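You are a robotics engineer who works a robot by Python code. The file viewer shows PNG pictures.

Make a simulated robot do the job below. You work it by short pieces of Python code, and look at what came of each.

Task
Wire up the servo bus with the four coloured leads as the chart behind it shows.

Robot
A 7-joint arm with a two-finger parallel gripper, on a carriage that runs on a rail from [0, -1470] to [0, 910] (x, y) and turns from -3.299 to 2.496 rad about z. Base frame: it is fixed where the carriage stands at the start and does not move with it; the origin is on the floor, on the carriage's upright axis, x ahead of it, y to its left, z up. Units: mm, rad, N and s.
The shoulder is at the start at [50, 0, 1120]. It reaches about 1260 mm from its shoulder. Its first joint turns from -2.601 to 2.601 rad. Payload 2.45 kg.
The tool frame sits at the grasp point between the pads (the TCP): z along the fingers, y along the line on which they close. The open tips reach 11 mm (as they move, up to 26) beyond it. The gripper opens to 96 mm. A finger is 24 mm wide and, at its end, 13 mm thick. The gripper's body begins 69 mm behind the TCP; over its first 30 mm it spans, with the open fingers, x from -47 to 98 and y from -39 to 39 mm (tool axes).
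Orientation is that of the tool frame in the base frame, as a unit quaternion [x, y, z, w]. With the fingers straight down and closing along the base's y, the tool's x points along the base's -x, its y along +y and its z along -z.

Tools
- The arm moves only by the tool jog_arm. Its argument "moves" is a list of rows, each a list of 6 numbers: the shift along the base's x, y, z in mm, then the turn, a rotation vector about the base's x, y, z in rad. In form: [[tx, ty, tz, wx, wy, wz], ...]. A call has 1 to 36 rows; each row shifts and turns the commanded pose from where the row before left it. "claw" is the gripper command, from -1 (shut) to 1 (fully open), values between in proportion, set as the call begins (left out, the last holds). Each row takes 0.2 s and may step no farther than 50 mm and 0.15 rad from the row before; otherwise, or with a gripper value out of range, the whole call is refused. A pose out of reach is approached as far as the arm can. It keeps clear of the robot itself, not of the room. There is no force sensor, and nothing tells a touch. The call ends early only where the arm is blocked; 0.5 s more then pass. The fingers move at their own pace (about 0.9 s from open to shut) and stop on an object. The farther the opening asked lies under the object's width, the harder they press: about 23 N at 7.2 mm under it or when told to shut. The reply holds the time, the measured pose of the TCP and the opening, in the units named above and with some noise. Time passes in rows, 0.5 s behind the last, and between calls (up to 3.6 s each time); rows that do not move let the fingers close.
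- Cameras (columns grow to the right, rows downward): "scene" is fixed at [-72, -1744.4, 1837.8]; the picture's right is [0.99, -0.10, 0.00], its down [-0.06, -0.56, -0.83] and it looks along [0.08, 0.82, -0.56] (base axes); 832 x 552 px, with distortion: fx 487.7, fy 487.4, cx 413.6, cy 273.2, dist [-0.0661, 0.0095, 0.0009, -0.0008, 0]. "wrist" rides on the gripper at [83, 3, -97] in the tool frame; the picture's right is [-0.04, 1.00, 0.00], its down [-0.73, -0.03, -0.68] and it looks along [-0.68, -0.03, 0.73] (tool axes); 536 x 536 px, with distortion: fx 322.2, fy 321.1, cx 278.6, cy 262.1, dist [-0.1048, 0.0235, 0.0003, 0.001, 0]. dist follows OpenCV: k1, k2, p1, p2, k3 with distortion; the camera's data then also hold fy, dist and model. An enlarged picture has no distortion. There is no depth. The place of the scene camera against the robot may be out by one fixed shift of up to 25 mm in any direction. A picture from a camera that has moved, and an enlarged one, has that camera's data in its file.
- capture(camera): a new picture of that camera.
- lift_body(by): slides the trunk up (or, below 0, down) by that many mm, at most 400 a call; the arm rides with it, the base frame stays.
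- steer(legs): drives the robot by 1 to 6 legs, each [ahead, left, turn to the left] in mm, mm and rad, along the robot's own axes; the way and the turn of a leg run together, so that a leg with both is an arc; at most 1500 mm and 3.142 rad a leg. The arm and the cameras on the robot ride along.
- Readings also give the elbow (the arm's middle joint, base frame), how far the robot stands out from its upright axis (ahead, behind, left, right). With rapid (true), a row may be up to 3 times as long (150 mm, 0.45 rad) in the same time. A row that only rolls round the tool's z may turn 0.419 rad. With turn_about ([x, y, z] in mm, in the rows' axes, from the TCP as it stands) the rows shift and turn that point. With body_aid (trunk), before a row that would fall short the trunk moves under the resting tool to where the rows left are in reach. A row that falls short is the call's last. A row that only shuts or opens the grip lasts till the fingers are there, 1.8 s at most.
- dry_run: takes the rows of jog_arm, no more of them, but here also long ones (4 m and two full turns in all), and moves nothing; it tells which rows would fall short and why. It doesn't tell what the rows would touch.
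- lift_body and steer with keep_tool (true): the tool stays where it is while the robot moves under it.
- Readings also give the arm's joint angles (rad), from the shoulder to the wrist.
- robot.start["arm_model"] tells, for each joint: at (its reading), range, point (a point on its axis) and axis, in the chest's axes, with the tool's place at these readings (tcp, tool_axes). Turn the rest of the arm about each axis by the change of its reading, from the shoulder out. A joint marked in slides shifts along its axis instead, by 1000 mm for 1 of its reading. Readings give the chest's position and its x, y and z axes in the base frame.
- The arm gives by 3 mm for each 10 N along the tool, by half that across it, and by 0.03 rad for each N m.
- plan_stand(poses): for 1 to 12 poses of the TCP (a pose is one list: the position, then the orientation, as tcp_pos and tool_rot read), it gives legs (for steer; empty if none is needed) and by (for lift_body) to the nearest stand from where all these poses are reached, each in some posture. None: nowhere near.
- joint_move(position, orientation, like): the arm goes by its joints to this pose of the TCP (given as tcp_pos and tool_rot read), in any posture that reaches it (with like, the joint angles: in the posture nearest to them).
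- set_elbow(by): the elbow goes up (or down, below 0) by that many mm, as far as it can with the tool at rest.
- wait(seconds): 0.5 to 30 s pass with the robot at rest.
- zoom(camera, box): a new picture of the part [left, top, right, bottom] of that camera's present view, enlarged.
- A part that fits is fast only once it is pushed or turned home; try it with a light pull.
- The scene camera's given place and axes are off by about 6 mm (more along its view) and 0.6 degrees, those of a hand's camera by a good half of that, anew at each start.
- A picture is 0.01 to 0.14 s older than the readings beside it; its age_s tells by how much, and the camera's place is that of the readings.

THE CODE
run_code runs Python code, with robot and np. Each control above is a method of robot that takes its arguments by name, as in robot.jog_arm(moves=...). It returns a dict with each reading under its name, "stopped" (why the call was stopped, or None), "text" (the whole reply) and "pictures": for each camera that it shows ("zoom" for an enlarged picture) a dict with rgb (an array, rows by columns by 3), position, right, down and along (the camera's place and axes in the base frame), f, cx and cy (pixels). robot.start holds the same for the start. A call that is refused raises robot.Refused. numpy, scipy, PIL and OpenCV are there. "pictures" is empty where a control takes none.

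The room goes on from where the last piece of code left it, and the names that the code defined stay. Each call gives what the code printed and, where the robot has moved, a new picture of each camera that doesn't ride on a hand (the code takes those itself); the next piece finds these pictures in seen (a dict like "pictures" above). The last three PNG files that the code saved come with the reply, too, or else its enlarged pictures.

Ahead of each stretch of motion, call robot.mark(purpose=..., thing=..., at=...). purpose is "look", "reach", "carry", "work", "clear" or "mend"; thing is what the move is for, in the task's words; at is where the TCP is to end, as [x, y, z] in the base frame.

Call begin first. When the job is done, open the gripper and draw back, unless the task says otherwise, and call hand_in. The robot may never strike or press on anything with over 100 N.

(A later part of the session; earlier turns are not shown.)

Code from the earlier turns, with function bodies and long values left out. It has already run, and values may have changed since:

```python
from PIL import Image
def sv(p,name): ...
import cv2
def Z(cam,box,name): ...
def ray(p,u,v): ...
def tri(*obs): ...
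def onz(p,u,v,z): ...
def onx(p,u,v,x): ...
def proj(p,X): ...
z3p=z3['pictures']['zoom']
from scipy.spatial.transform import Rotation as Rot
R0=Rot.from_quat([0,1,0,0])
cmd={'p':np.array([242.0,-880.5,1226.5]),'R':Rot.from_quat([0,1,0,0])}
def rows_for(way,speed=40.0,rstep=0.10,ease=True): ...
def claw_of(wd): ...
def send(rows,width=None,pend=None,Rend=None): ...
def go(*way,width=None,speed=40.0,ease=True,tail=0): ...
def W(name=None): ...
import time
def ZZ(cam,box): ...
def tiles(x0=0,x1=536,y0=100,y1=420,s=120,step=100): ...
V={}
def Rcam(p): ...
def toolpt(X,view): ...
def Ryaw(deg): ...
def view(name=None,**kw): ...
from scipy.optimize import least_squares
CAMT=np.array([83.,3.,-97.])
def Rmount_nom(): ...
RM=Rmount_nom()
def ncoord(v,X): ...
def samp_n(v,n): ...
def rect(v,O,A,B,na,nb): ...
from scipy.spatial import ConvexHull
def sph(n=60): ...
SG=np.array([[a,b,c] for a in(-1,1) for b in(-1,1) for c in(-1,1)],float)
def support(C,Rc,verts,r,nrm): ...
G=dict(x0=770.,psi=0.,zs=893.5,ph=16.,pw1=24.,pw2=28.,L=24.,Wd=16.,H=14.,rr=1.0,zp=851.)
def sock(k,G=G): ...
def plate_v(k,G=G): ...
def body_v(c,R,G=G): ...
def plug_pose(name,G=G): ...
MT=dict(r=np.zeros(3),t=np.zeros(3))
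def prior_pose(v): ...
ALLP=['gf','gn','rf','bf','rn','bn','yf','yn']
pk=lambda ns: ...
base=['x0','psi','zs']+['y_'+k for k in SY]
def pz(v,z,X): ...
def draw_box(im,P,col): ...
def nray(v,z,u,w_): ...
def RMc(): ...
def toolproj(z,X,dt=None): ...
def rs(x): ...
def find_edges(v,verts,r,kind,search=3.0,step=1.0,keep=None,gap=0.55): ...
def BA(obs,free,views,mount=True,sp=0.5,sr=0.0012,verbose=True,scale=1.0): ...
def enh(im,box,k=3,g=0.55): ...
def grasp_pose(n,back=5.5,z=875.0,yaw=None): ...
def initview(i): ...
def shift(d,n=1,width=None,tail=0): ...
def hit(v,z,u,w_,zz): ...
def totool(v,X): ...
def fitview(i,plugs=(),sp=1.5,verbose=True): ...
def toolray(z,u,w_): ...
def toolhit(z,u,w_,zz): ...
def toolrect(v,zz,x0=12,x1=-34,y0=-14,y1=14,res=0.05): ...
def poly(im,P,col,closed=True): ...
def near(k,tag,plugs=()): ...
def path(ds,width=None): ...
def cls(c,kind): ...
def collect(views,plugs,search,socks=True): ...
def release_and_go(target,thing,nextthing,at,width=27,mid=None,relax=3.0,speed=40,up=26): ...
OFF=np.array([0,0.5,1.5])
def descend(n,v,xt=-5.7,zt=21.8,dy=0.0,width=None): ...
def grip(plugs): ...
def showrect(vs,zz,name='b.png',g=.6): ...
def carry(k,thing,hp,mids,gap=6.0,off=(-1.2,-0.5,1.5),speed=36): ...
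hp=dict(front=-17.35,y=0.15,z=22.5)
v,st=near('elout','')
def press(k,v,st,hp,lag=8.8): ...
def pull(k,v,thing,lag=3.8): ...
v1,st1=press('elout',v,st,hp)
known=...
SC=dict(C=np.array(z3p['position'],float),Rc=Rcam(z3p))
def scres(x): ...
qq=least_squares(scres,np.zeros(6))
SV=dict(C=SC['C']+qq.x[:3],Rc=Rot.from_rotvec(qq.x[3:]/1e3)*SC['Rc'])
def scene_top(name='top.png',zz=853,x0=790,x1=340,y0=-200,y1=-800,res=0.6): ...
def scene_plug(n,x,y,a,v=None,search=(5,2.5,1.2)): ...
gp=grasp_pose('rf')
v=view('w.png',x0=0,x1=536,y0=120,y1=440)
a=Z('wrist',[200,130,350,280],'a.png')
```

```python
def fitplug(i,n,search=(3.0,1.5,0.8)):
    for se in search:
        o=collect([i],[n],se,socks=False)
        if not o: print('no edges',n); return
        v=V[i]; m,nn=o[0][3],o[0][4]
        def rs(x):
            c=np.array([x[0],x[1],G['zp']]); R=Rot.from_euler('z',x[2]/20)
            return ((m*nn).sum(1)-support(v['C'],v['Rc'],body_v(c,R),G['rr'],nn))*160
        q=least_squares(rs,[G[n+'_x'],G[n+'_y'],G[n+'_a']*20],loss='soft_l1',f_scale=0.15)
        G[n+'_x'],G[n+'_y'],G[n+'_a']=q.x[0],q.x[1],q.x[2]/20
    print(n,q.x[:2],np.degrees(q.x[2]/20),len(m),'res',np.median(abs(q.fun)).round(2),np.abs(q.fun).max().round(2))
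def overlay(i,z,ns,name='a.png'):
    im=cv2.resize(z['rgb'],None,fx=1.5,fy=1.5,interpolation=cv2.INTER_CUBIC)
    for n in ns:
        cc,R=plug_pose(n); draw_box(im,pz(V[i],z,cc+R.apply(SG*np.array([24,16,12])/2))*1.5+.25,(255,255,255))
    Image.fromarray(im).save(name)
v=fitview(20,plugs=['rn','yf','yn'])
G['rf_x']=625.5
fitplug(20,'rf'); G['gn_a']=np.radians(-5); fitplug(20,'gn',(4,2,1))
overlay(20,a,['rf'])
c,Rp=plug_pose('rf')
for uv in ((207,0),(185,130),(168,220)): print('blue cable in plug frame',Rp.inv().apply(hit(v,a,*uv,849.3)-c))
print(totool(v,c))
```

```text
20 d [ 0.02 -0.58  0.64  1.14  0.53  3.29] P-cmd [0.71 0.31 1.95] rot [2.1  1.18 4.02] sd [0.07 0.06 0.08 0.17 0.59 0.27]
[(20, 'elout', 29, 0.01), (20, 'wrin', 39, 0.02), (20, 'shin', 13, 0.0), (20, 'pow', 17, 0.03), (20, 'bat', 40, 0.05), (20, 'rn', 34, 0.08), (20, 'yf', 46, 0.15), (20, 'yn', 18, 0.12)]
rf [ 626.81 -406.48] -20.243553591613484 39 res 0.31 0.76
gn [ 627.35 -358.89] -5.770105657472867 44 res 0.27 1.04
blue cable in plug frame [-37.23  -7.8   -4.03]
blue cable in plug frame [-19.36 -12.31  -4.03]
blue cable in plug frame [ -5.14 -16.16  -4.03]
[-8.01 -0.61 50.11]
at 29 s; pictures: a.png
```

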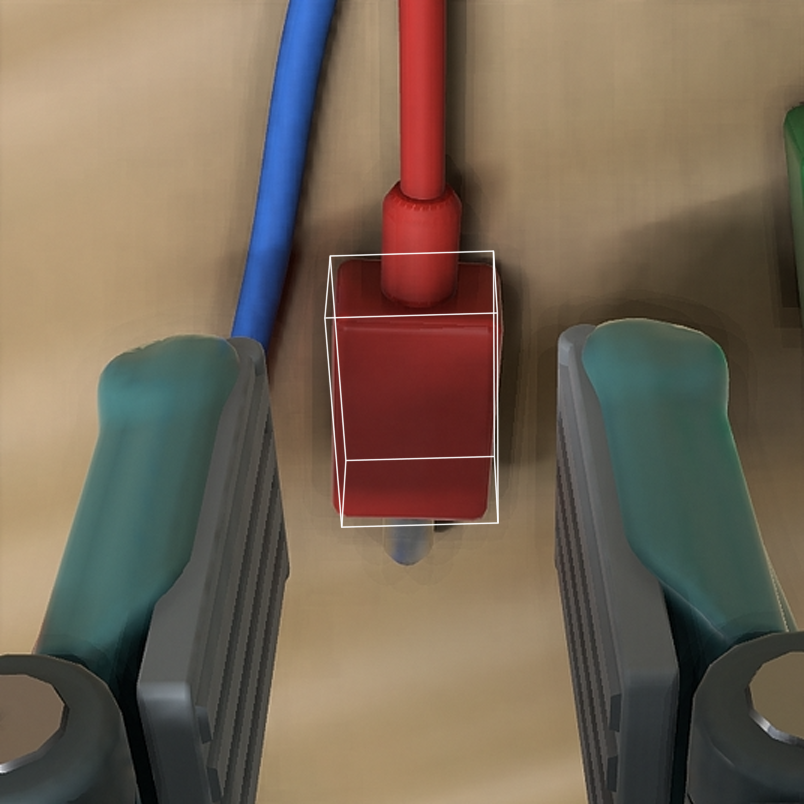

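```python
def find_edges(v,verts,r,kind,search=3.0,step=1.0,keep=None,gap=0.55):
    Y=v['Rc'].inv().apply(verts-v['C'])
    if Y[:,2].min()<20: return None
    P=Y[:,:2]/Y[:,2:]; D=Y[:,2].mean()
    if np.abs(P).max()>1.1: return None
    h=ConvexHull(P).vertices; M=[];N=[];AB=[]
    for a,b in zip(h,np.roll(h,-1)):
        e=P[b]-P[a]; l=np.linalg.norm(e)*D
        if l<1.5: continue
        n=np.array([e[1],-e[0]])/np.linalg.norm(e); k=max(2,int(l/step))
        mg=min(0.3,(0.5 if r else 1.2)/l)
        for t in np.linspace(mg,1-mg,k):
            m=P[a]+t*e; m=m+n*r*np.sqrt(1+(n@m)**2)/D
            M.append(m);N.append(n);AB.append((a,b))
    if not M: return None
    M=np.array(M);N=np.array(N); ds=0.04; s=np.arange(-search-gap-0.25,search+gap+0.25,ds)
    pts=M[:,None,:]+N[:,None,:]*(s/D)[None,:,None]
    c,ok=samp_n(v,pts.reshape(-1,2)); c=c.reshape(len(M),len(s),3); ok=ok.reshape(len(M),len(s))
    sc=cls(c,kind); om=[];on=[]; g=int(gap/ds)
    for i in range(len(M)):
        js=np.where((sc[i,:-1]>0)&(sc[i,1:]<=0))[0]
        cand=[j for j in js if g+2<=j<len(s)-g-2 and ok[i,j-g:j+g+1].all() and (sc[i,j-g:j]>0).all() and (sc[i,j+1:j+g]<=0).all()]
        if not cand: continue
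        j=min(cand,key=lambda j:abs(s[j])); w_=c[i,j-g:j+g+1]
        if kind=='plate': f=w_[:,:2].mean(1)
        elif kind=='g': f=w_[:,1]-w_[:,0]-0.03*w_.sum(1)
        elif kind=='r': f=w_[:,0]-w_[:,1]-0.1*w_.sum(1)
        elif kind=='b': f=w_[:,2]-w_[:,0]
        elif kind=='y': f=w_[:,1]-w_[:,2]-0.1*w_.sum(1)
        fi,fo=f[:5].mean(),f[-5:].mean()
        if fi-fo<(25 if kind=='plate' else 10): continue
        t=(fi-f)/(fi-fo); k=np.where((t[:-1]<.5)&(t[1:]>=.5))[0]
        if len(k)==0: continue
        k=k[np.argmin(abs(k-g))]; se=s[j-g+k]+ds*(.5-t[k])/(t[k+1]-t[k])
        om.append(M[i]+N[i]*se/D); on.append(AB[i])
    if len(om)<4: return None
    return np.array(om),np.array(on)
def eres(C,M,vs,r,m,ab):
    Y=(vs-C)@M; P=Y[:,:2]/Y[:,2:]; A=P[ab[:,0]]; E=P[ab[:,1]]-A; L2=(E*E).sum(1)
    n=np.stack([E[:,1],-E[:,0]],1)/np.sqrt(L2)[:,None]; e=((m-A)*n).sum(1)
    if r:
        t=((m-A)*E).sum(1)/L2; iz=(1-t)/Y[ab[:,0],2]+t/Y[ab[:,1],2]
        e=e-r*np.sqrt(1+(A*n).sum(1)**2)*iz
    return e
def BA(obs,free,views,mount=True,sp=0.5,sr=0.002,verbose=True,scale=1.0):
    pri={i:prior_pose(V[i]) for i in views}
    x0=np.concatenate([[G[k] for k in free],MT['r']*1e3]+[V[i].get('d',np.zeros(6)) for i in views]); nf=len(free)
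    def unpack(x):
        g=dict(G); g.update(zip(free,x[:nf])); mr=x[nf:nf+3]/1e3; mt=MT['t']; ps={}
        if not mount: mr=MT['r']
        Rm=Rot.from_rotvec(mr)*RM
        for j,i in enumerate(views):
            d=x[nf+3+6*j:nf+9+6*j]; pt,Rt=pri[i]; Rt=Rot.from_rotvec(d[3:]/1e3)*Rt; Rc=Rt*Rm
            ps[i]=(pt+d[:3]+Rt.apply(CAMT+mt),Rc,pt+d[:3],Rt,Rc.as_matrix())
        return g,mr,mt,ps
    def res(x,split=False):
        g,mr,mt,ps=unpack(x); out=[]; cache={}
        for i,t,k,m,ab in obs:
            if i not in ps: continue
            C,M=ps[i][0],ps[i][4]
            if k not in cache: cache[k]=(plate_v(k,g),0) if t=='s' else (body_v(*plug_pose(k,g),g),g['rr'])
            vs,r=cache[k]; e=eres(C,M,vs,r,m,ab)
            if split: out.append((i,k,len(e),float(np.median(abs(e))*np.linalg.norm(vs.mean(0)-C)))); continue
            e=e/((0.0004 if t=='s' else 0.001)*scale); e=np.sign(e)*np.sqrt(2*np.log1p(e*e/2))
            out.append(e*0.7)
        if split: return out
        out+= [x[nf:nf+3]/5]
        for j,i in enumerate(views):
            d=x[nf+3+6*j:nf+9+6*j]; out+=[d[:3]/sp,d[3:]/(sr*1e3)]
        out.append(np.array([(x[j]-x0[j])/(20 if not(k.endswith('_a') or k=='psi') else .3) for j,k in enumerate(free)]))
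        return np.concatenate(out)
    s=least_squares(res,x0,x_scale='jac',max_nfev=30)
    g,mr,mt,ps=unpack(s.x); G.update(g); MT['r']=mr
    for j,i in enumerate(views):
        V[i]['d']=s.x[nf+3+6*j:nf+9+6*j]; V[i]['C'],V[i]['Rc'],V[i]['P'],V[i]['Rt']=ps[i][:4]
    if verbose:
        sd=np.sqrt(np.diag(np.linalg.pinv(s.jac.T@s.jac)))
        if free: print(' '.join(f'{k}={G[k]:.3f}({sd[j]:.2f})' for j,k in enumerate(free)))
        if mount: print('mount',mr*1e3,sd[nf:nf+3])
        for j,i in enumerate(views): print(i,'P-cmd',V[i]['P']-V[i]['cmd'][0],'rot',(V[i]['Rt']*V[i]['cmd'][1].inv()).as_rotvec()*1e3,'sd',sd[nf+3+6*j:nf+9+6*j])
        if len(views)<3: print([(k,n,round(e,2)) for i,k,n,e in res(s.x,True)])
        else: print('median res',np.median([e for i,k,n,e in res(s.x,True)]))
    return s
def fitplug(i,n,search=(3.0,1.5,0.8)):
    for se in search:
        o=collect([i],[n],se,socks=False)
        if not o: print('no edges',n); return
        v=V[i]; m,ab=o[0][3],o[0][4]; M=v['Rc'].as_matrix()
        def rs(x):
            c=np.array([x[0],x[1],G['zp']]); R=Rot.from_euler('z',x[2]/20)
            return eres(v['C'],M,body_v(c,R),G['rr'],m,ab)*160
        q=least_squares(rs,[G[n+'_x'],G[n+'_y'],G[n+'_a']*20],loss='soft_l1',f_scale=0.15)
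        G[n+'_x'],G[n+'_y'],G[n+'_a']=q.x[0],q.x[1],q.x[2]/20
    print(n,q.x[:2],np.degrees(q.x[2]/20),len(m),'res',np.median(abs(q.fun)).round(2),np.abs(q.fun).max().round(2))
# refit the static model with the old plug places (suffix 0), then the moved plugs
Gold=dict(G)
for n,(x,y,aa) in dict(rf=(621.22,-411.41,-0.157),gn=(626.46,-358.04,-0.247)).items(): G[n+'_x'],G[n+'_y'],G[n+'_a']=x,y,aa
obsA=collect([0,1,2,3,4],['gf','gn','rf','bf','rn','bn'],1.0)+collect([5],['gn','rf','bf'],1.0)+collect([6,15],[],0.6)+collect([13],['bn','rn','bf','yf','yn'],1.0)+collect([14,20],['rn','yf','yn'],1.0)
vs_=[0,1,2,3,4,5,6,13,14,15,20]
t=time.time()
s=BA(obsA,base+['zp','L','Wd','H','rr','ph','pw1','pw2']+pk(ALLP),vs_,sp=0.7,sr=0.002); print(time.time()-t)
for j in (5,14): print('plug z in tool',j,totool(V[j],[V[j]['P'][0]+5,V[j]['P'][1],G['zp']])[2])
for j,k in ((10,'elin'),(11,'elin'),(17,'elout'),(18,'elout')): fitview(j,verbose=False); print(j,totool(V[j],sock(k)))
```

```text
x0=770.766(0.36) psi=0.000(0.00) zs=891.840(0.31) y_elin=-260.930(0.38) y_elout=-298.874(0.37) y_wrin=-365.864(0.36) y_wrout=-403.844(0.36) y_shin=-470.825(0.37) y_shout=-508.804(0.37) y_bus=-578.789(0.40) y_pow=-622.785(0.41) y_bat=-719.791(0.46) zp=853.361(0.30) L=23.672(0.09) Wd=15.646(0.06) H=11.607(0.10) rr=1.291(0.14) ph=16.228(0.02) pw1=24.088(0.03) pw2=28.354(0.04) gf_x=643.587(0.30) gf_y=-291.931(0.28) gf_a=-0.248(0.00) gn_x=626.805(0.27) gn_y=-357.778(0.26) gn_a=-0.248(0.00) rf_x=621.620(0.27) rf_y=-411.079(0.26) rf_a=-0.166(0.01) bf_x=691.625(0.33) bf_y=-463.940(0.30) bf_a=-0.256(0.01) rn_x=617.143(0.30) rn_y=-487.234(0.26) rn_a=-0.210(0.00) bn_x=646.804(0.34) bn_y=-524.188(0.29) bn_a=-0.181(0.01) yf_x=697.116(0.48) yf_y=-673.463(0.40) yf_a=-0.114(0.01) yn_x=689.209(0.54) yn_y=-741.073(0.45) yn_a=-0.106(0.01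)
mount [ 0.39 -2.34 -0.05] [0.65 0.93 1.29]
0 P-cmd [0.22 0.22 0.2 ] rot [ 0.27 -0.14 -0.54] sd [0.61 0.59 0.53 0.8  1.01 0.88]
1 P-cmd [ 1.35 -0.22 -0.52] rot [-2.49  1.57 -1.42] sd [0.36 0.36 0.33 0.71 0.94 0.74]
2 P-cmd [-0.47  0.67 -1.62] rot [-2.45  2.2  -1.57] sd [0.23 0.24 0.26 0.68 0.89 0.68]
3 P-cmd [0.27 0.58 0.86] rot [ 0.53 -1.49  3.26] sd [0.27 0.26 0.24 0.66 0.87 0.68]
4 P-cmd [0.21 1.67 1.14] rot [-1.2   0.49 -1.05] sd [0.27 0.26 0.24 0.69 0.84 0.69]
5 P-cmd [0.26 2.24 1.57] rot [-0.13 -0.55 -0.7 ] sd [0.28 0.28 0.26 0.83 0.97 0.7 ]
6 P-cmd [-1.05 -0.2   1.51] rot [ 3.98 -2.75 -3.73] sd [0.32 0.3  0.28 1.07 1.54 1.08]
13 P-cmd [-0.68  1.74  1.3 ] rot [ 2.08 -3.31  1.88] sd [0.27 0.24 0.25 0.65 1.01 0.69]
14 P-cmd [-0.36  1.17  1.82] rot [-1.58 -2.75 -0.53] sd [0.28 0.24 0.25 0.64 0.96 0.7 ]
15 P-cmd [-1.51 -1.09  0.93] rot [ 1.44  0.13 -0.59] sd [0.31 0.28 0.28 1.21 1.56 1.23]
20 P-cmd [0.84 0.4  1.79] rot [2.08 1.44 3.61] sd [0.23 0.23 0.24 0.66 0.9  0.68]
median res 0.028169158374188038
7.802076578140259
plug z in tool 5 22.007839299968488
plug z in tool 14 22.155836207750895
10 [-18.02  -0.1   22.51]
11 [-18.05  -0.08  22.45]
17 [-23.81   0.11  22.31]
18 [-17.29   0.32  22.33]
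at 29 s; pictures: none, as the robot has not moved
```

```python
G['rf_x'],G['rf_y'],G['rf_a']=626.9,-406.3,np.radians(-23)
fitplug(20,'rf'); G['gn_x'],G['gn_y'],G['gn_a']=627.4,-358.6,np.radians(-8); fitplug(20,'gn',(3,2,1))
overlay(20,a,['rf'])
v=V[20]; c,Rp=plug_pose('rf')
for uv in ((207,0),(185,130),(168,220)): print('blue cable in plug frame',Rp.inv().apply(hit(v,a,*uv,849.3)-c))
print(totool(v,c))
```

```text
rf [ 627.18 -406.47] -24.146796047729687 36 res 0.05 0.11
gn [ 627.76 -358.84] -7.540672041712634 42 res 0.18 1.12
blue cable in plug frame [-36.68 -10.16  -4.06]
blue cable in plug frame [-18.54 -13.42  -4.06]
blue cable in plug frame [ -4.09 -16.28  -4.06]
[-8.27 -0.59 49.92]
at 29 s; pictures: a.png
```

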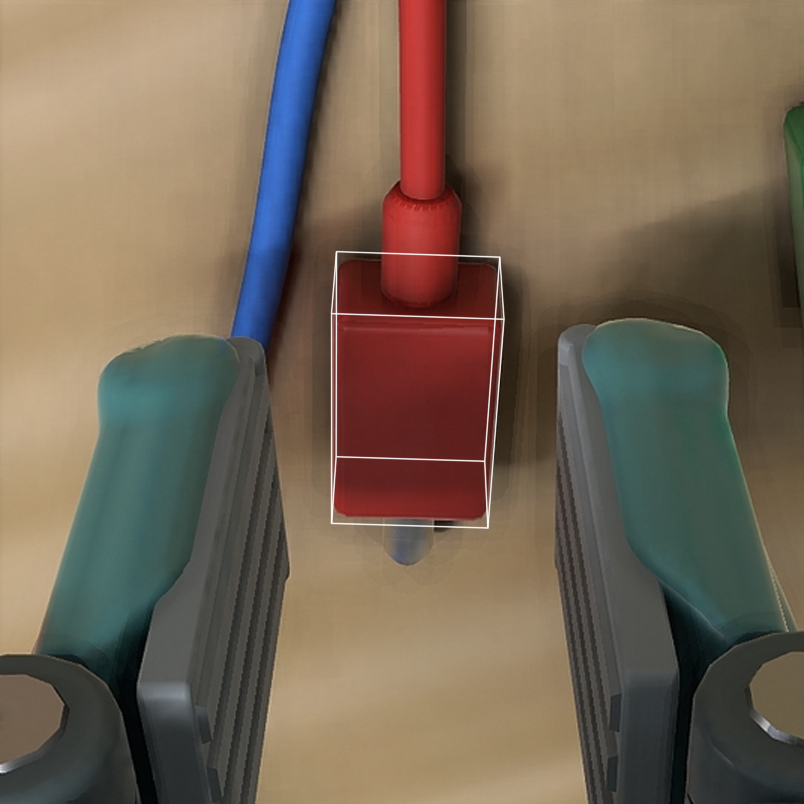

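```python
descend('rf',V[20],zt=23.2)
vg=grip(['rn','yf','yn'])
showrect([V[5],vg],18.5)
w_=W('w.png')
```

```text
target [ 621.98 -404.14  876.56] turn -4.353745627891663
t 29.9 tcp [621.3, -404.3, 881.1] err [0.2 0.2 6.3] rerr [0. 0. 0.] w 24.2 stopped None
t 30.8 tcp [621.3, -405.4, 880.0] err [ 0.2 -0.9  5.2] rerr [-0.01  0.01 -0.  ] w 15.9 stopped None
view 21
21 P-cmd [ 0.22 -1.26  3.9 ] rot [-8.    2.51 -1.51] sd [0.06 0.05 0.08 0.16 0.6  0.27]
[('elout', 11, 0.02), ('wrin', 36, 0.01), ('bat', 17, 0.06), ('rn', 28, 0.03), ('yf', 44, 0.15), ('yn', 39, 0.13)]
plug z in tool 25.29677283471501
at 31 s; pictures: scene, b.png, w.png
```

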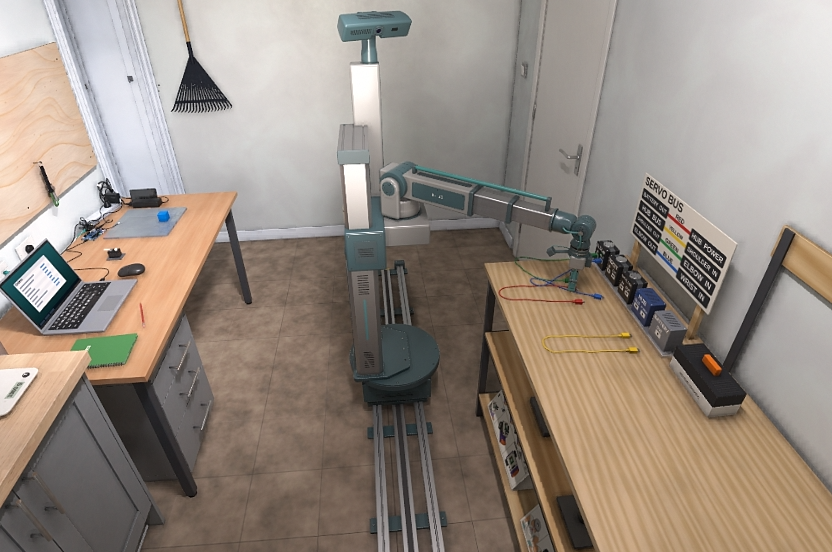

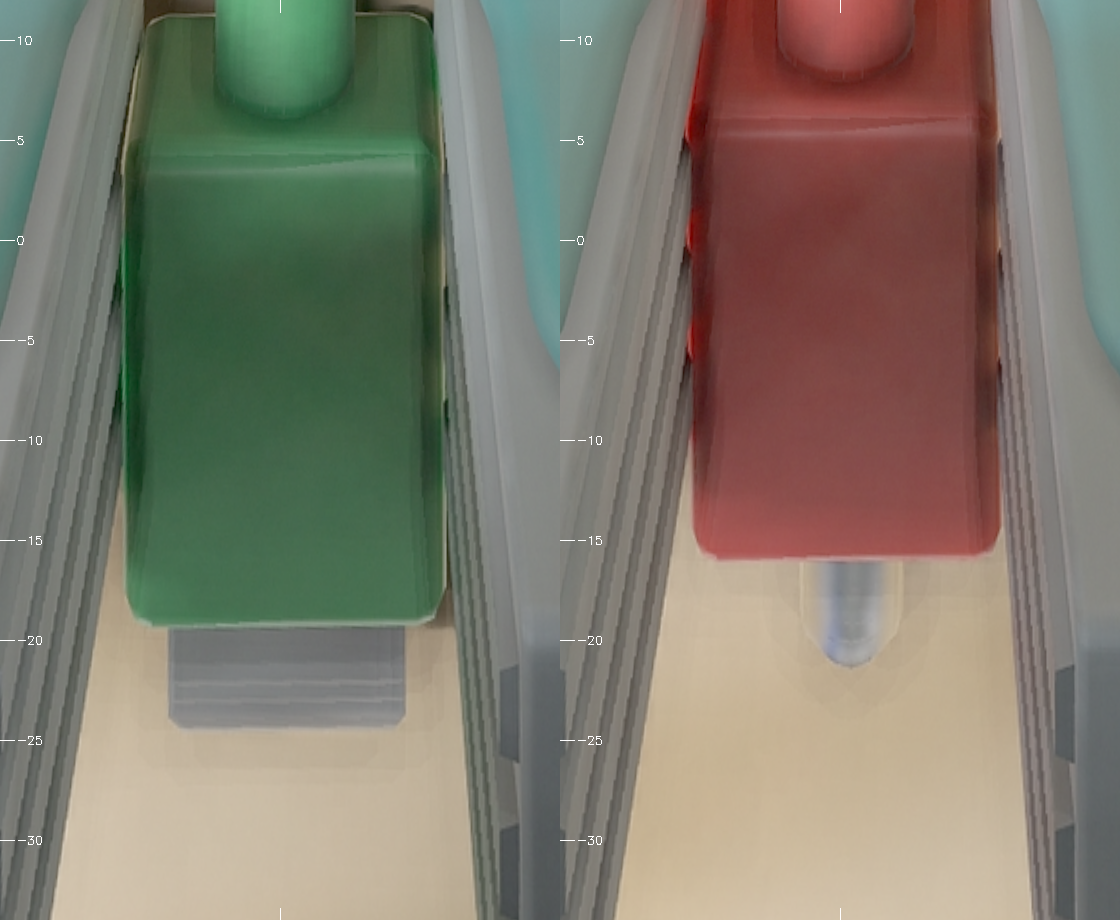

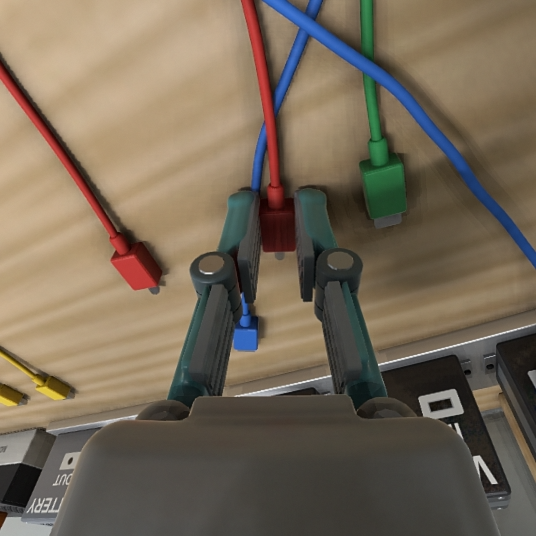

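```python
def showrect(vs,zz,name='b.png',g=.6,x0=20,x1=-32,res=0.05):
    ims=[]
    for v in vs:
        im=(((toolrect(v,zz,x0=x0,x1=x1,y0=-12,y1=12,res=res)/255)**g)*255).astype(np.uint8).copy()
        for x in range(20,-34,-5):
            yy=int(round((x0-x)/res)); cv2.line(im,(0,yy),(14,yy),(255,255,255),1); cv2.putText(im,str(x),(16,yy+4),0,.4,(255,255,255),1)
        xc=int(12/res); cv2.line(im,(xc,0),(xc,12),(255,255,255),1); cv2.line(im,(xc,im.shape[0]-12),(xc,im.shape[0]),(255,255,255),1)
        ims.append(im)
    Image.fromarray(np.hstack(ims)).save(name)
ab=ZZ('wrist',[232,165,322,255]); vg['z'].append(ab)
showrect([V[5],V[14],vg],18.5)
s8=Z('scene',[560,275,600,302],'s8.png')
```

```text
at 31 s; pictures: b.png, s8.png
```

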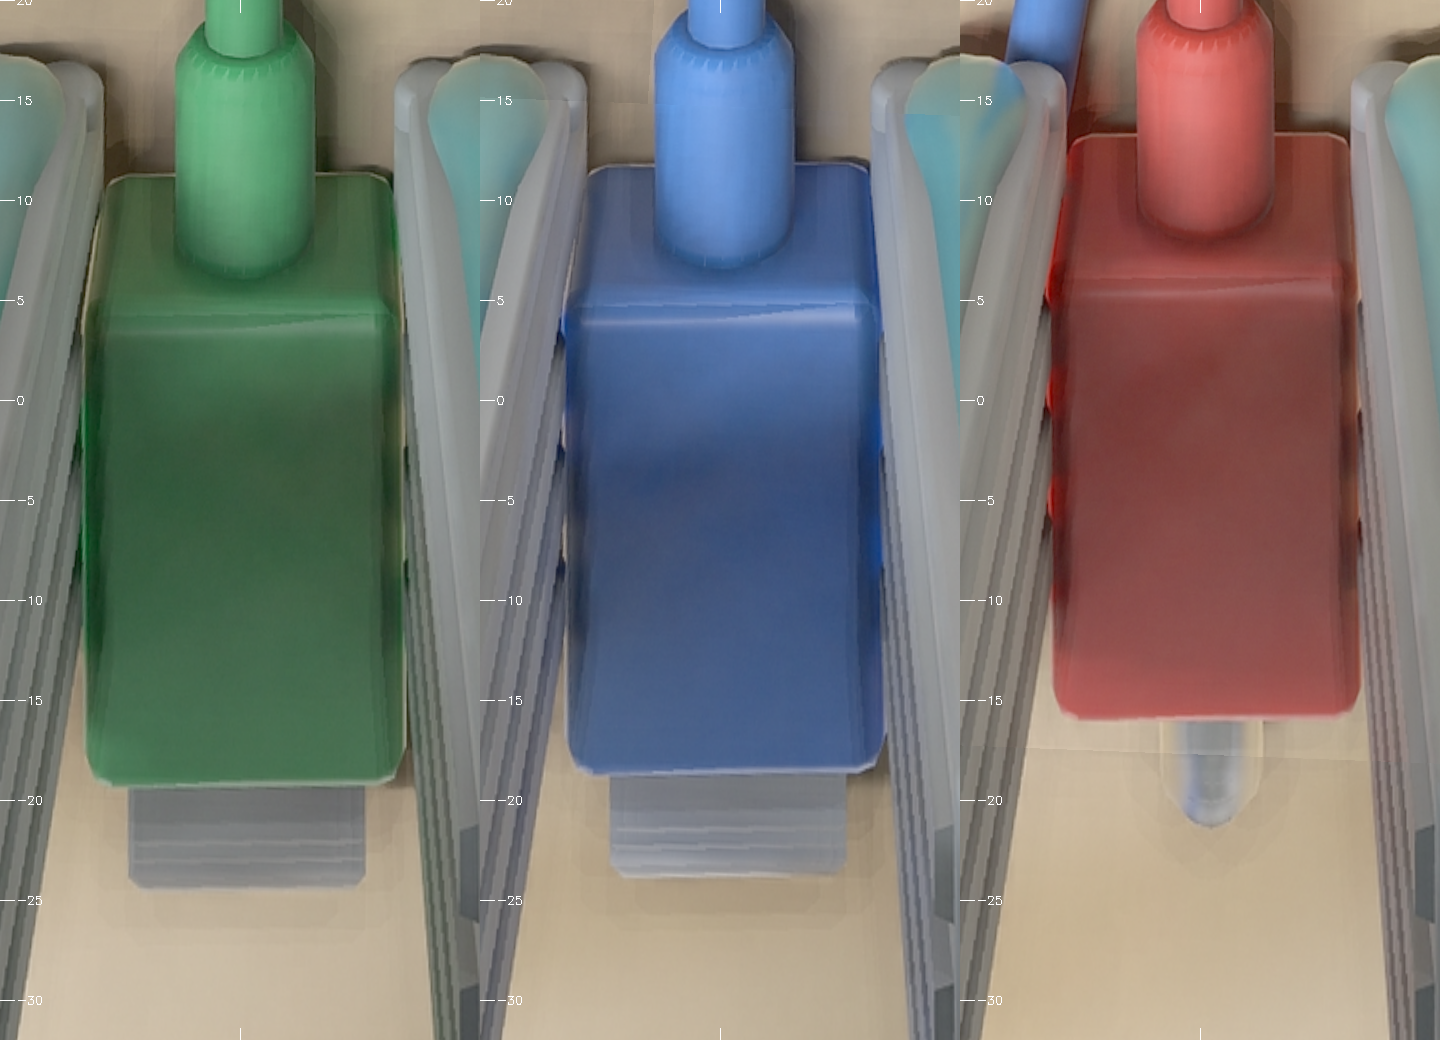

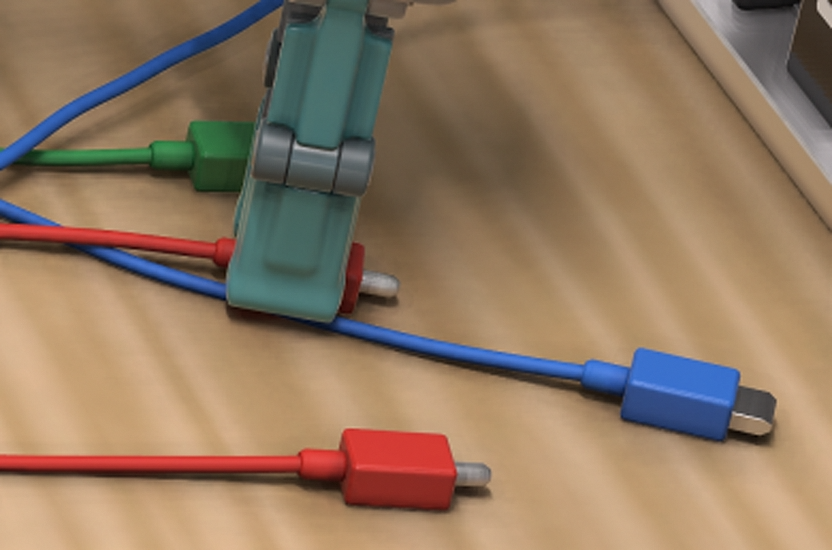

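```python
Cc=CAMT+MT['t']
def onplane(x,z,zz=18.5): return Cc[0]+(x-Cc[0])*(zz-Cc[2])/(z-Cc[2])
def feats(xc,zc,th,tipl=8.0):
    # plug axes in the tool frame: forward is -x, up is -z; th>0 is nose down
    f=np.array([-np.cos(th),np.sin(th)]); u=np.array([-np.sin(th),-np.cos(th)]); c=np.array([xc,zc])
    def sil(a,b,r,sg):
        p=c+a*f+b*u; d=p-Cc[[0,2]]; d/=np.linalg.norm(d); n=np.array([d[1],-d[0]])*sg; p=p+r*n; return onplane(*p)
    return np.array([sil(-10.5,-4.5,1.45,1),sil(-11.56,5.56,0,1),sil(10.5,4.5,1.45,-1)])
def solve_hand(rows,z0,sz=0.3,bias=np.zeros(3)):
    m=20-0.05*np.array(rows)-bias
    q=least_squares(lambda x:np.concatenate([(feats(*x)-m)/0.05,[(x[1]-z0-12*abs(np.sin(x[2])) *-1*0)/sz]]),[-5.7,z0,0.0])
    return q.x,q.fun
for nm,rows,z0 in (('g',(173,315,786),22.1),('b',(163,304,773),22.2),('r',(132,279,719),25.3)):
    x,f=solve_hand(rows,z0); print(nm,x[:2],np.degrees(x[2]),f)
```

```text
g [-5.93 22.01] -0.2010934409816861 [-0.29  0.1   0.16 -0.31]
b [-5.5  22.21] -0.0343004453296032 [ 0.03 -0.01 -0.01  0.03]
r [-5.48 25.01] 2.7346980895737305 [-1.01  0.38  0.55 -0.98]
at 31 s; pictures: none, as the robot has not moved
```

```python
def mkhp(xc,zc,thdeg,y=0.15,dz=0.2):
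    th=np.radians(thdeg); f=np.array([-np.cos(th),0,np.sin(th)])
    return dict(F=np.array([xc,y,zc+dz])+12*f,th=th)
def carry(k,thing,hp,mids,gap=6.0,off=(-1.3,-0.2,1.0),speed=36):
    S=sock(k); Rg=Rot.from_rotvec([0,-hp['th'],0])*R0; fin=S-Rg.apply(hp['F'])
    robot.mark(purpose='carry',thing=thing,at=[float(x) for x in fin])
    pre=fin-[8.0+gap,0,0]-np.array(off)
    way=[(np.array(p,float),R) for p,R in mids]+[(pre+[-16,0,1.5],Rg)]
    rows1,p1,R1=rows_for(way,speed)
    rows=rows1+[[10,0,-1.5,0,0,0],[4,0,0,0,0,0],[2,0,0,0,0,0]]
    return send(rows,None,pre,R1)
def near(k,hp,plugs=()):
    v=view(None,x0=0,x1=536,y0=190,y1=400); i=len(V)-1
    a=ZZ('wrist',[232,195,322,305]); v['z']+=[a,ZZ('wrist',[232,165,322,255])]; v['a']=a
    fitview(i,plugs); d=sock(k)-(v['P']+v['Rt'].apply(hp['F'])); v['dd']=d
    print('socket minus plug face (base axes)',d,' in tool',totool(v,sock(k)))
    sv(a,'a.png')
    return v,d
def press(k,v,hp,lag=8.8):
    d=v['dd'][0]+lag+(v['P']-v['cmd'][0])[0]
    print('press',d); path([[d*.3,0,0],[d*.3,0,0],[d*.25,0,0],[d*.15,0,0]])
    return near(k,hp)
def pull(k,v,hp,thing,lag=3.8):
    robot.mark(purpose='work',thing=thing,at=[float(x) for x in v['P']])
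    d=-(lag-(v['P']-v['cmd'][0])[0]); print('pull',d); path([[d*.4,0,0],[d*.4,0,0],[d*.2,0,0]])
    return near(k,hp)
hp=mkhp(-5.5,25.0,2.7,y=0.3)
Rp_=Rot.from_rotvec([0,-hp['th'],0])
r=carry('pow','red lead, plug to HUB POWER',hp,[(cmd['p']+[4,-3,34],cmd['R']),([648,-495,922],Ryaw(-25)),([695,-600,922],Rp_*Ryaw(-8))],speed=30)
v,d=near('pow',hp)
showrect([vg,v],18.5)
sv_=scene_top()
```

```text
t 34.0 tcp [738.1, -622.3, 916.6] err [-1.3  0.6  0.8] rerr [0. 0. 0.] w 15.9 stopped None
view 22
22 P-cmd [-1.33 -0.2  -1.16] rot [ 1.72  0.59 -0.98] sd [0.04 0.07 0.05 0.48 1.35 0.48]
[('shout', 36, 0.01), ('bus', 24, 0.01), ('pow', 17, 0.01), ('bat', 40, 0.01)]
socket minus plug face (base axes) [14.05 -0.03  2.17]  in tool [-31.62   0.29  24.25]
at 34 s; pictures: scene, a.png, b.png, top.png
```

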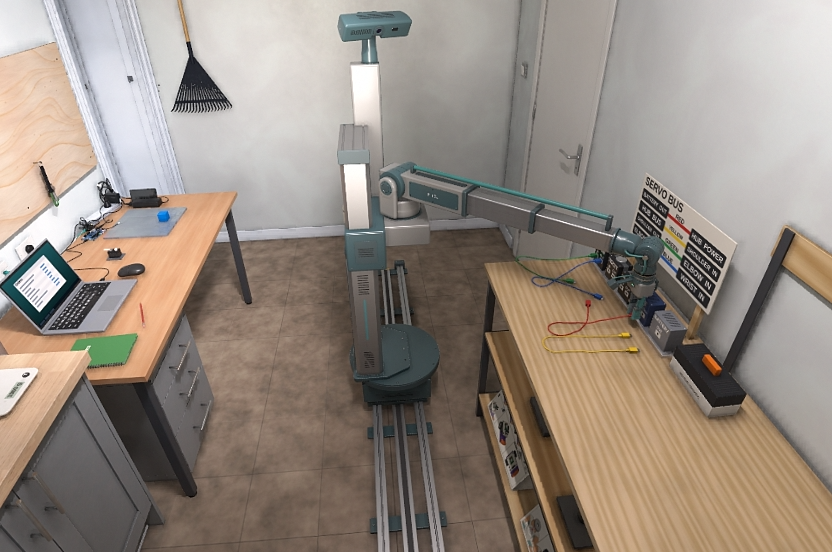

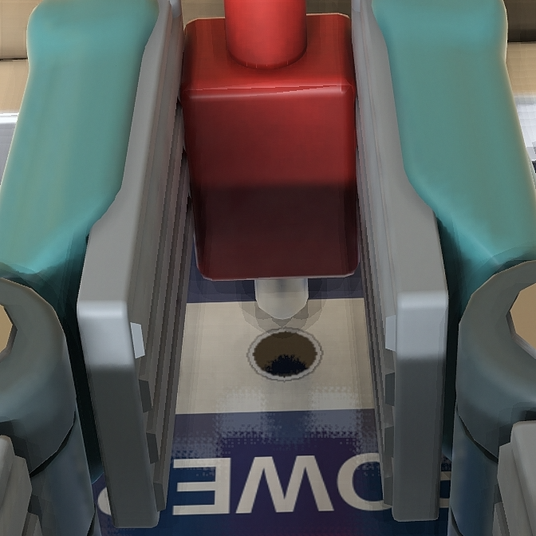

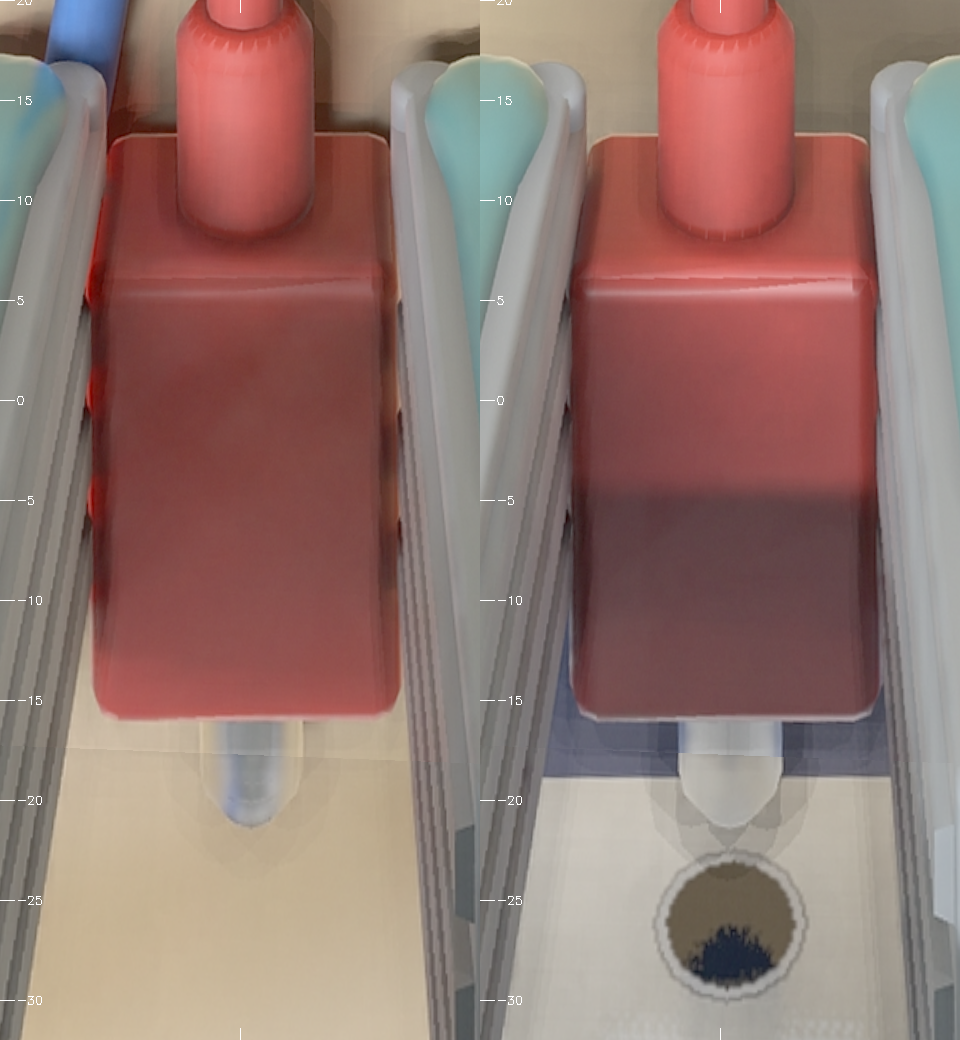

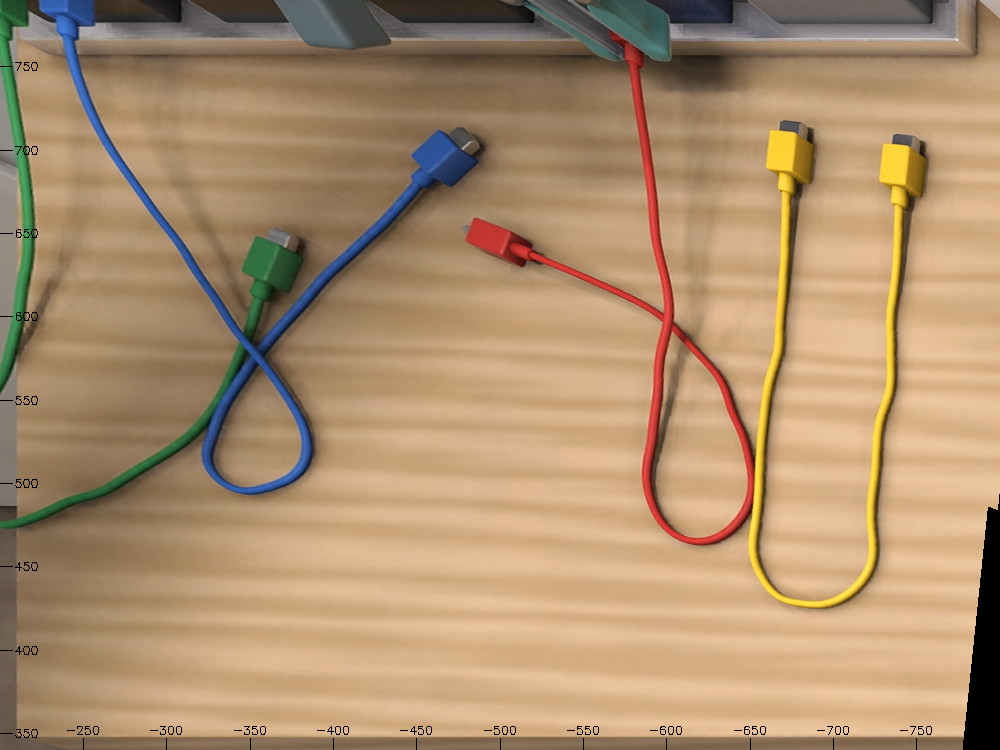

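```python
r=path([[2.8,0,2.0],[2.8,0,0]])
v,d=near('pow',hp)
showrect([V[22],v],18.5)
```

```text
t 34.7 tcp [743.7, -623.4, 917.7] err [-1.3 -0.5 -0.1] rerr [0.   0.01 0.  ] w 15.9 stopped None
view 23
23 P-cmd [-2.11 -0.17 -0.92] rot [ 2.39  1.08 -1.23] sd [0.04 0.07 0.04 0.5  1.33 0.47]
[('shout', 36, 0.01), ('bus', 29, 0.01), ('pow', 10, 0.02), ('bat', 39, 0.01)]
socket minus plug face (base axes) [ 9.23 -0.07 -0.06]  in tool [-26.71   0.25  26.25]
at 35 s; pictures: scene, a.png, b.png
```

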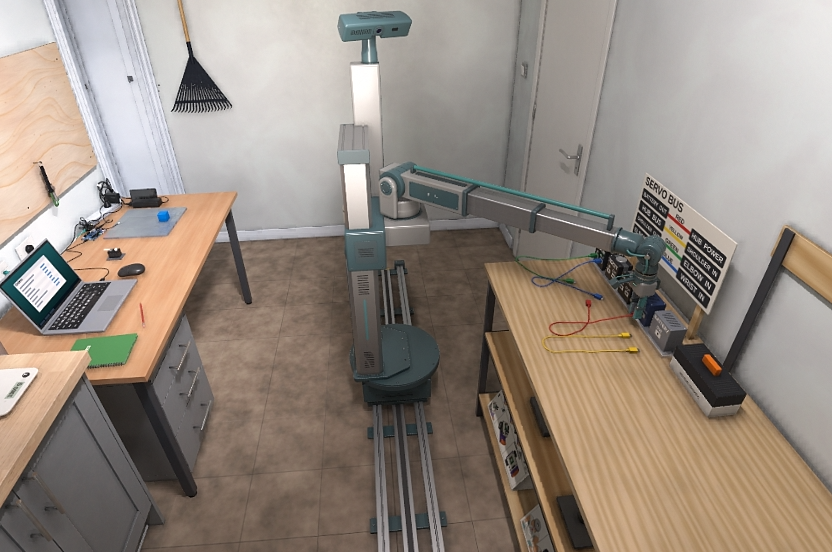

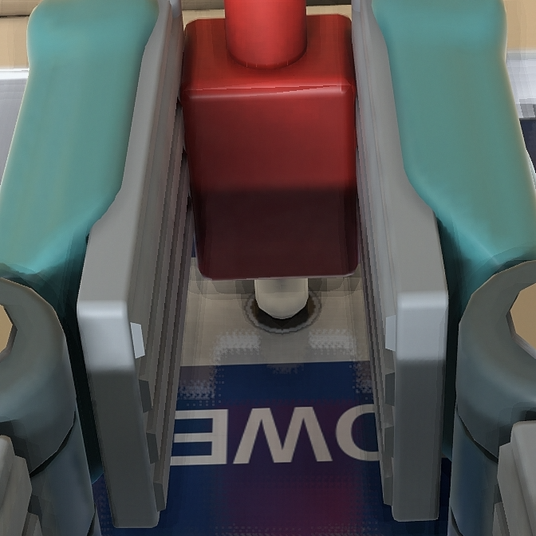

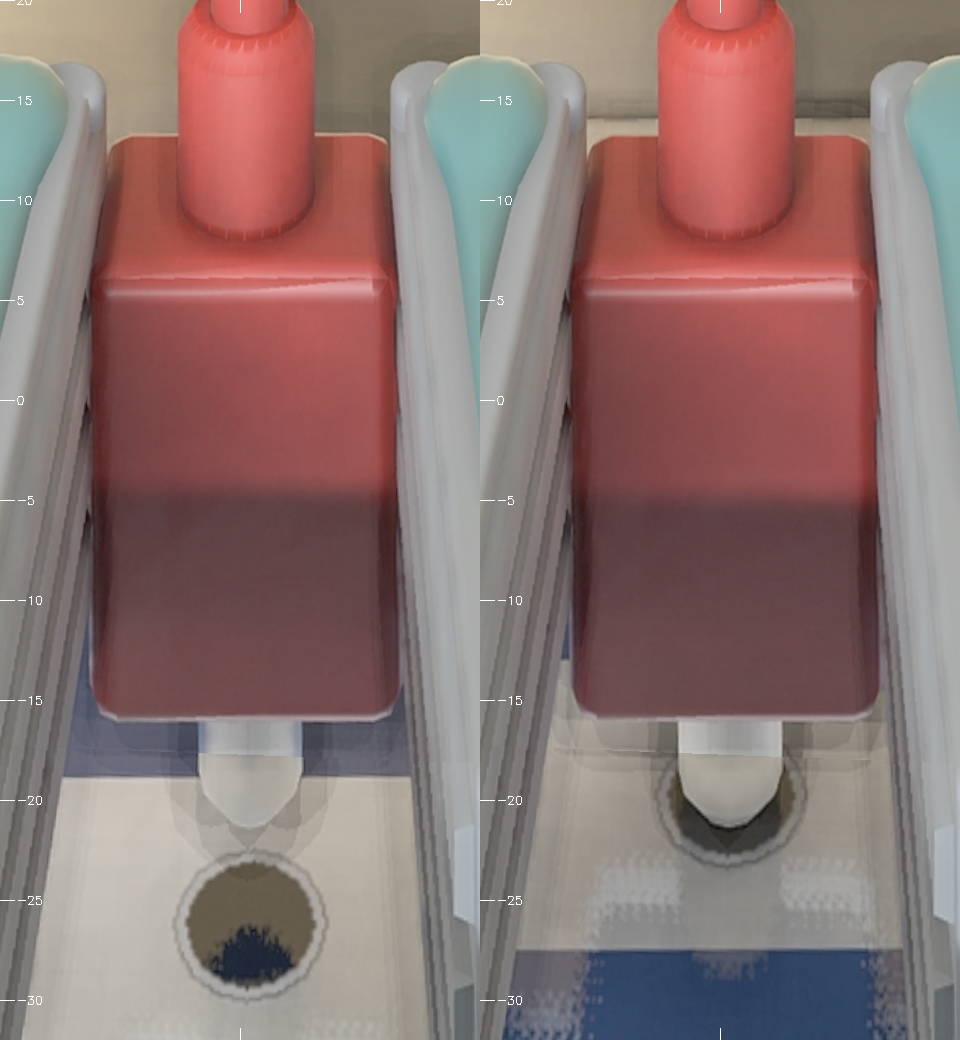

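```python
robot.mark(purpose='work',thing='red lead, press plug into HUB POWER',at=[float(x) for x in v['P']+[v['dd'][0],0,0]])
r=path([[3,0,0],[3.5,0,0]])
v,d=near('pow',hp); vs_=[v]
if d[0]<6.3:
    v1,d1=press('pow',v,hp); vs_.append(v1)
    if d1[0]<0.6:
        v2,d2=pull('pow',v1,hp,'red lead, light pull on plug in HUB POWER'); vs_.append(v2)
showrect(vs_,18.5)
```

```text
t 35.4 tcp [747.0, -623.2, 916.7] err [-4.5 -0.3 -1.1] rerr [ 0.    0.01 -0.  ] w 15.9 stopped None
view 24
24 P-cmd [-4.52 -0.15 -0.75] rot [ 2.68  6.06 -1.83] sd [0.04 0.06 0.04 0.49 1.34 0.44]
[('shout', 36, 0.02), ('bus', 28, 0.01), ('bat', 39, 0.01)]
socket minus plug face (base axes) [ 5.27 -0.09 -0.14]  in tool [-22.75   0.22  26.12]
press 9.550686589476687
t 36.5 tcp [751.6, -622.0, 918.3] err [-9.4  0.9  0.5] rerr [ 0.    0.02 -0.  ] w 15.9 stopped None
view 25
25 P-cmd [-8.7  -0.11 -0.63] rot [ 3.52 10.44 -3.59] sd [0.04 0.05 0.04 0.44 1.32 0.36]
[('shout', 36, 0.03), ('bus', 34, 0.02), ('bat', 39, 0.02)]
socket minus plug face (base axes) [ 0.01 -0.11 -0.18]  in tool [-17.49   0.19  25.94]
pull -12.498141162385469
t 37.3 tcp [751.2, -622.0, 917.9] err [2.7 0.9 0.1] rerr [ 0. -0. -0.] w 15.9 stopped None
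view 26
26 P-cmd [ 3.6  -0.07 -0.84] rot [ 1.03  2.22 -2.16] sd [0.04 0.05 0.04 0.43 1.29 0.36]
[('shout', 36, 0.01), ('bus', 33, 0.01), ('bat', 39, 0.01)]
socket minus plug face (base axes) [ 0.   -0.12 -0.12]  in tool [-17.49   0.18  25.89]
at 37 s; pictures: scene, a.png, b.png
```

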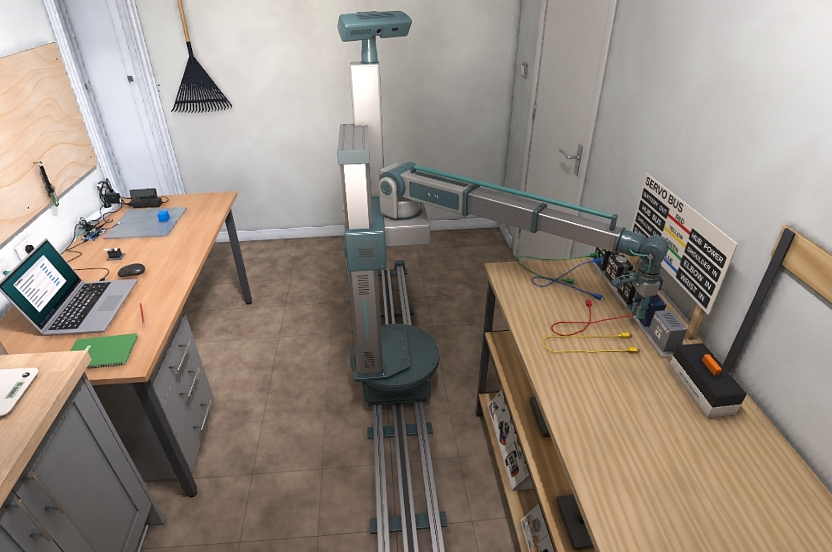

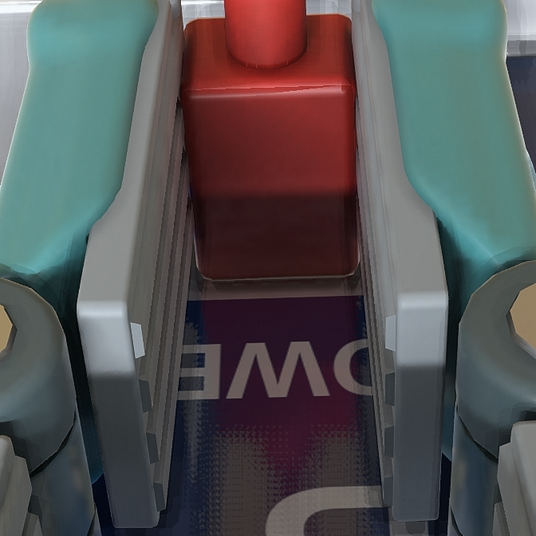

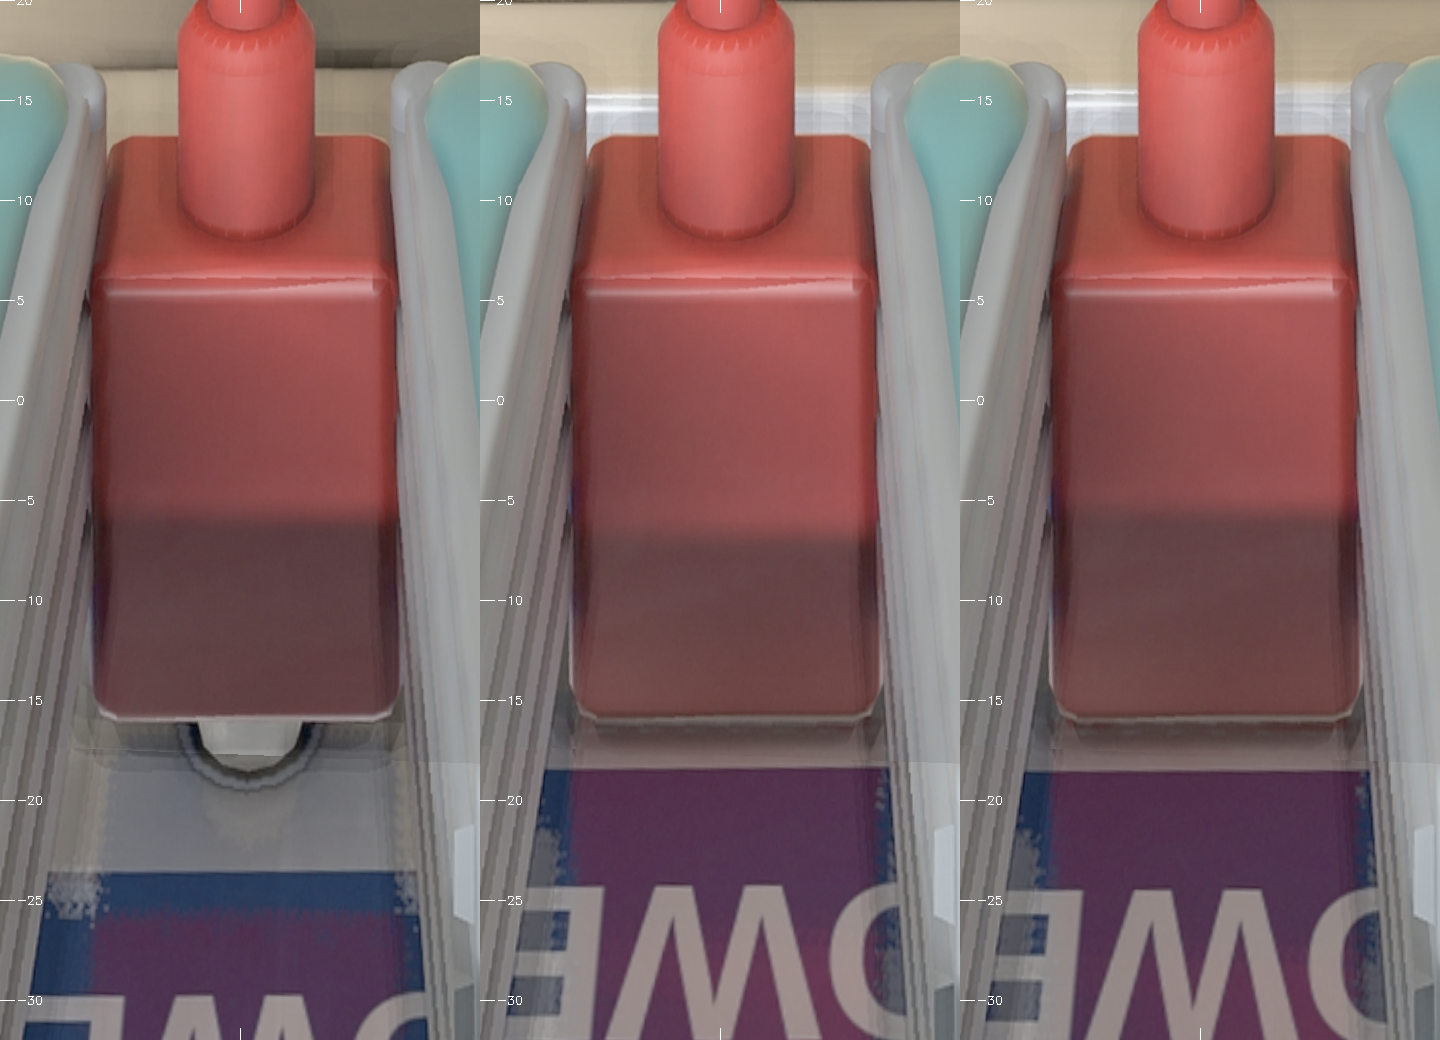

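```python
sv_=scene_top()
sB=Z('scene',[545,275,645,345],'sB.png')
```

```text
at 37 s; pictures: top.png, sB.png
```

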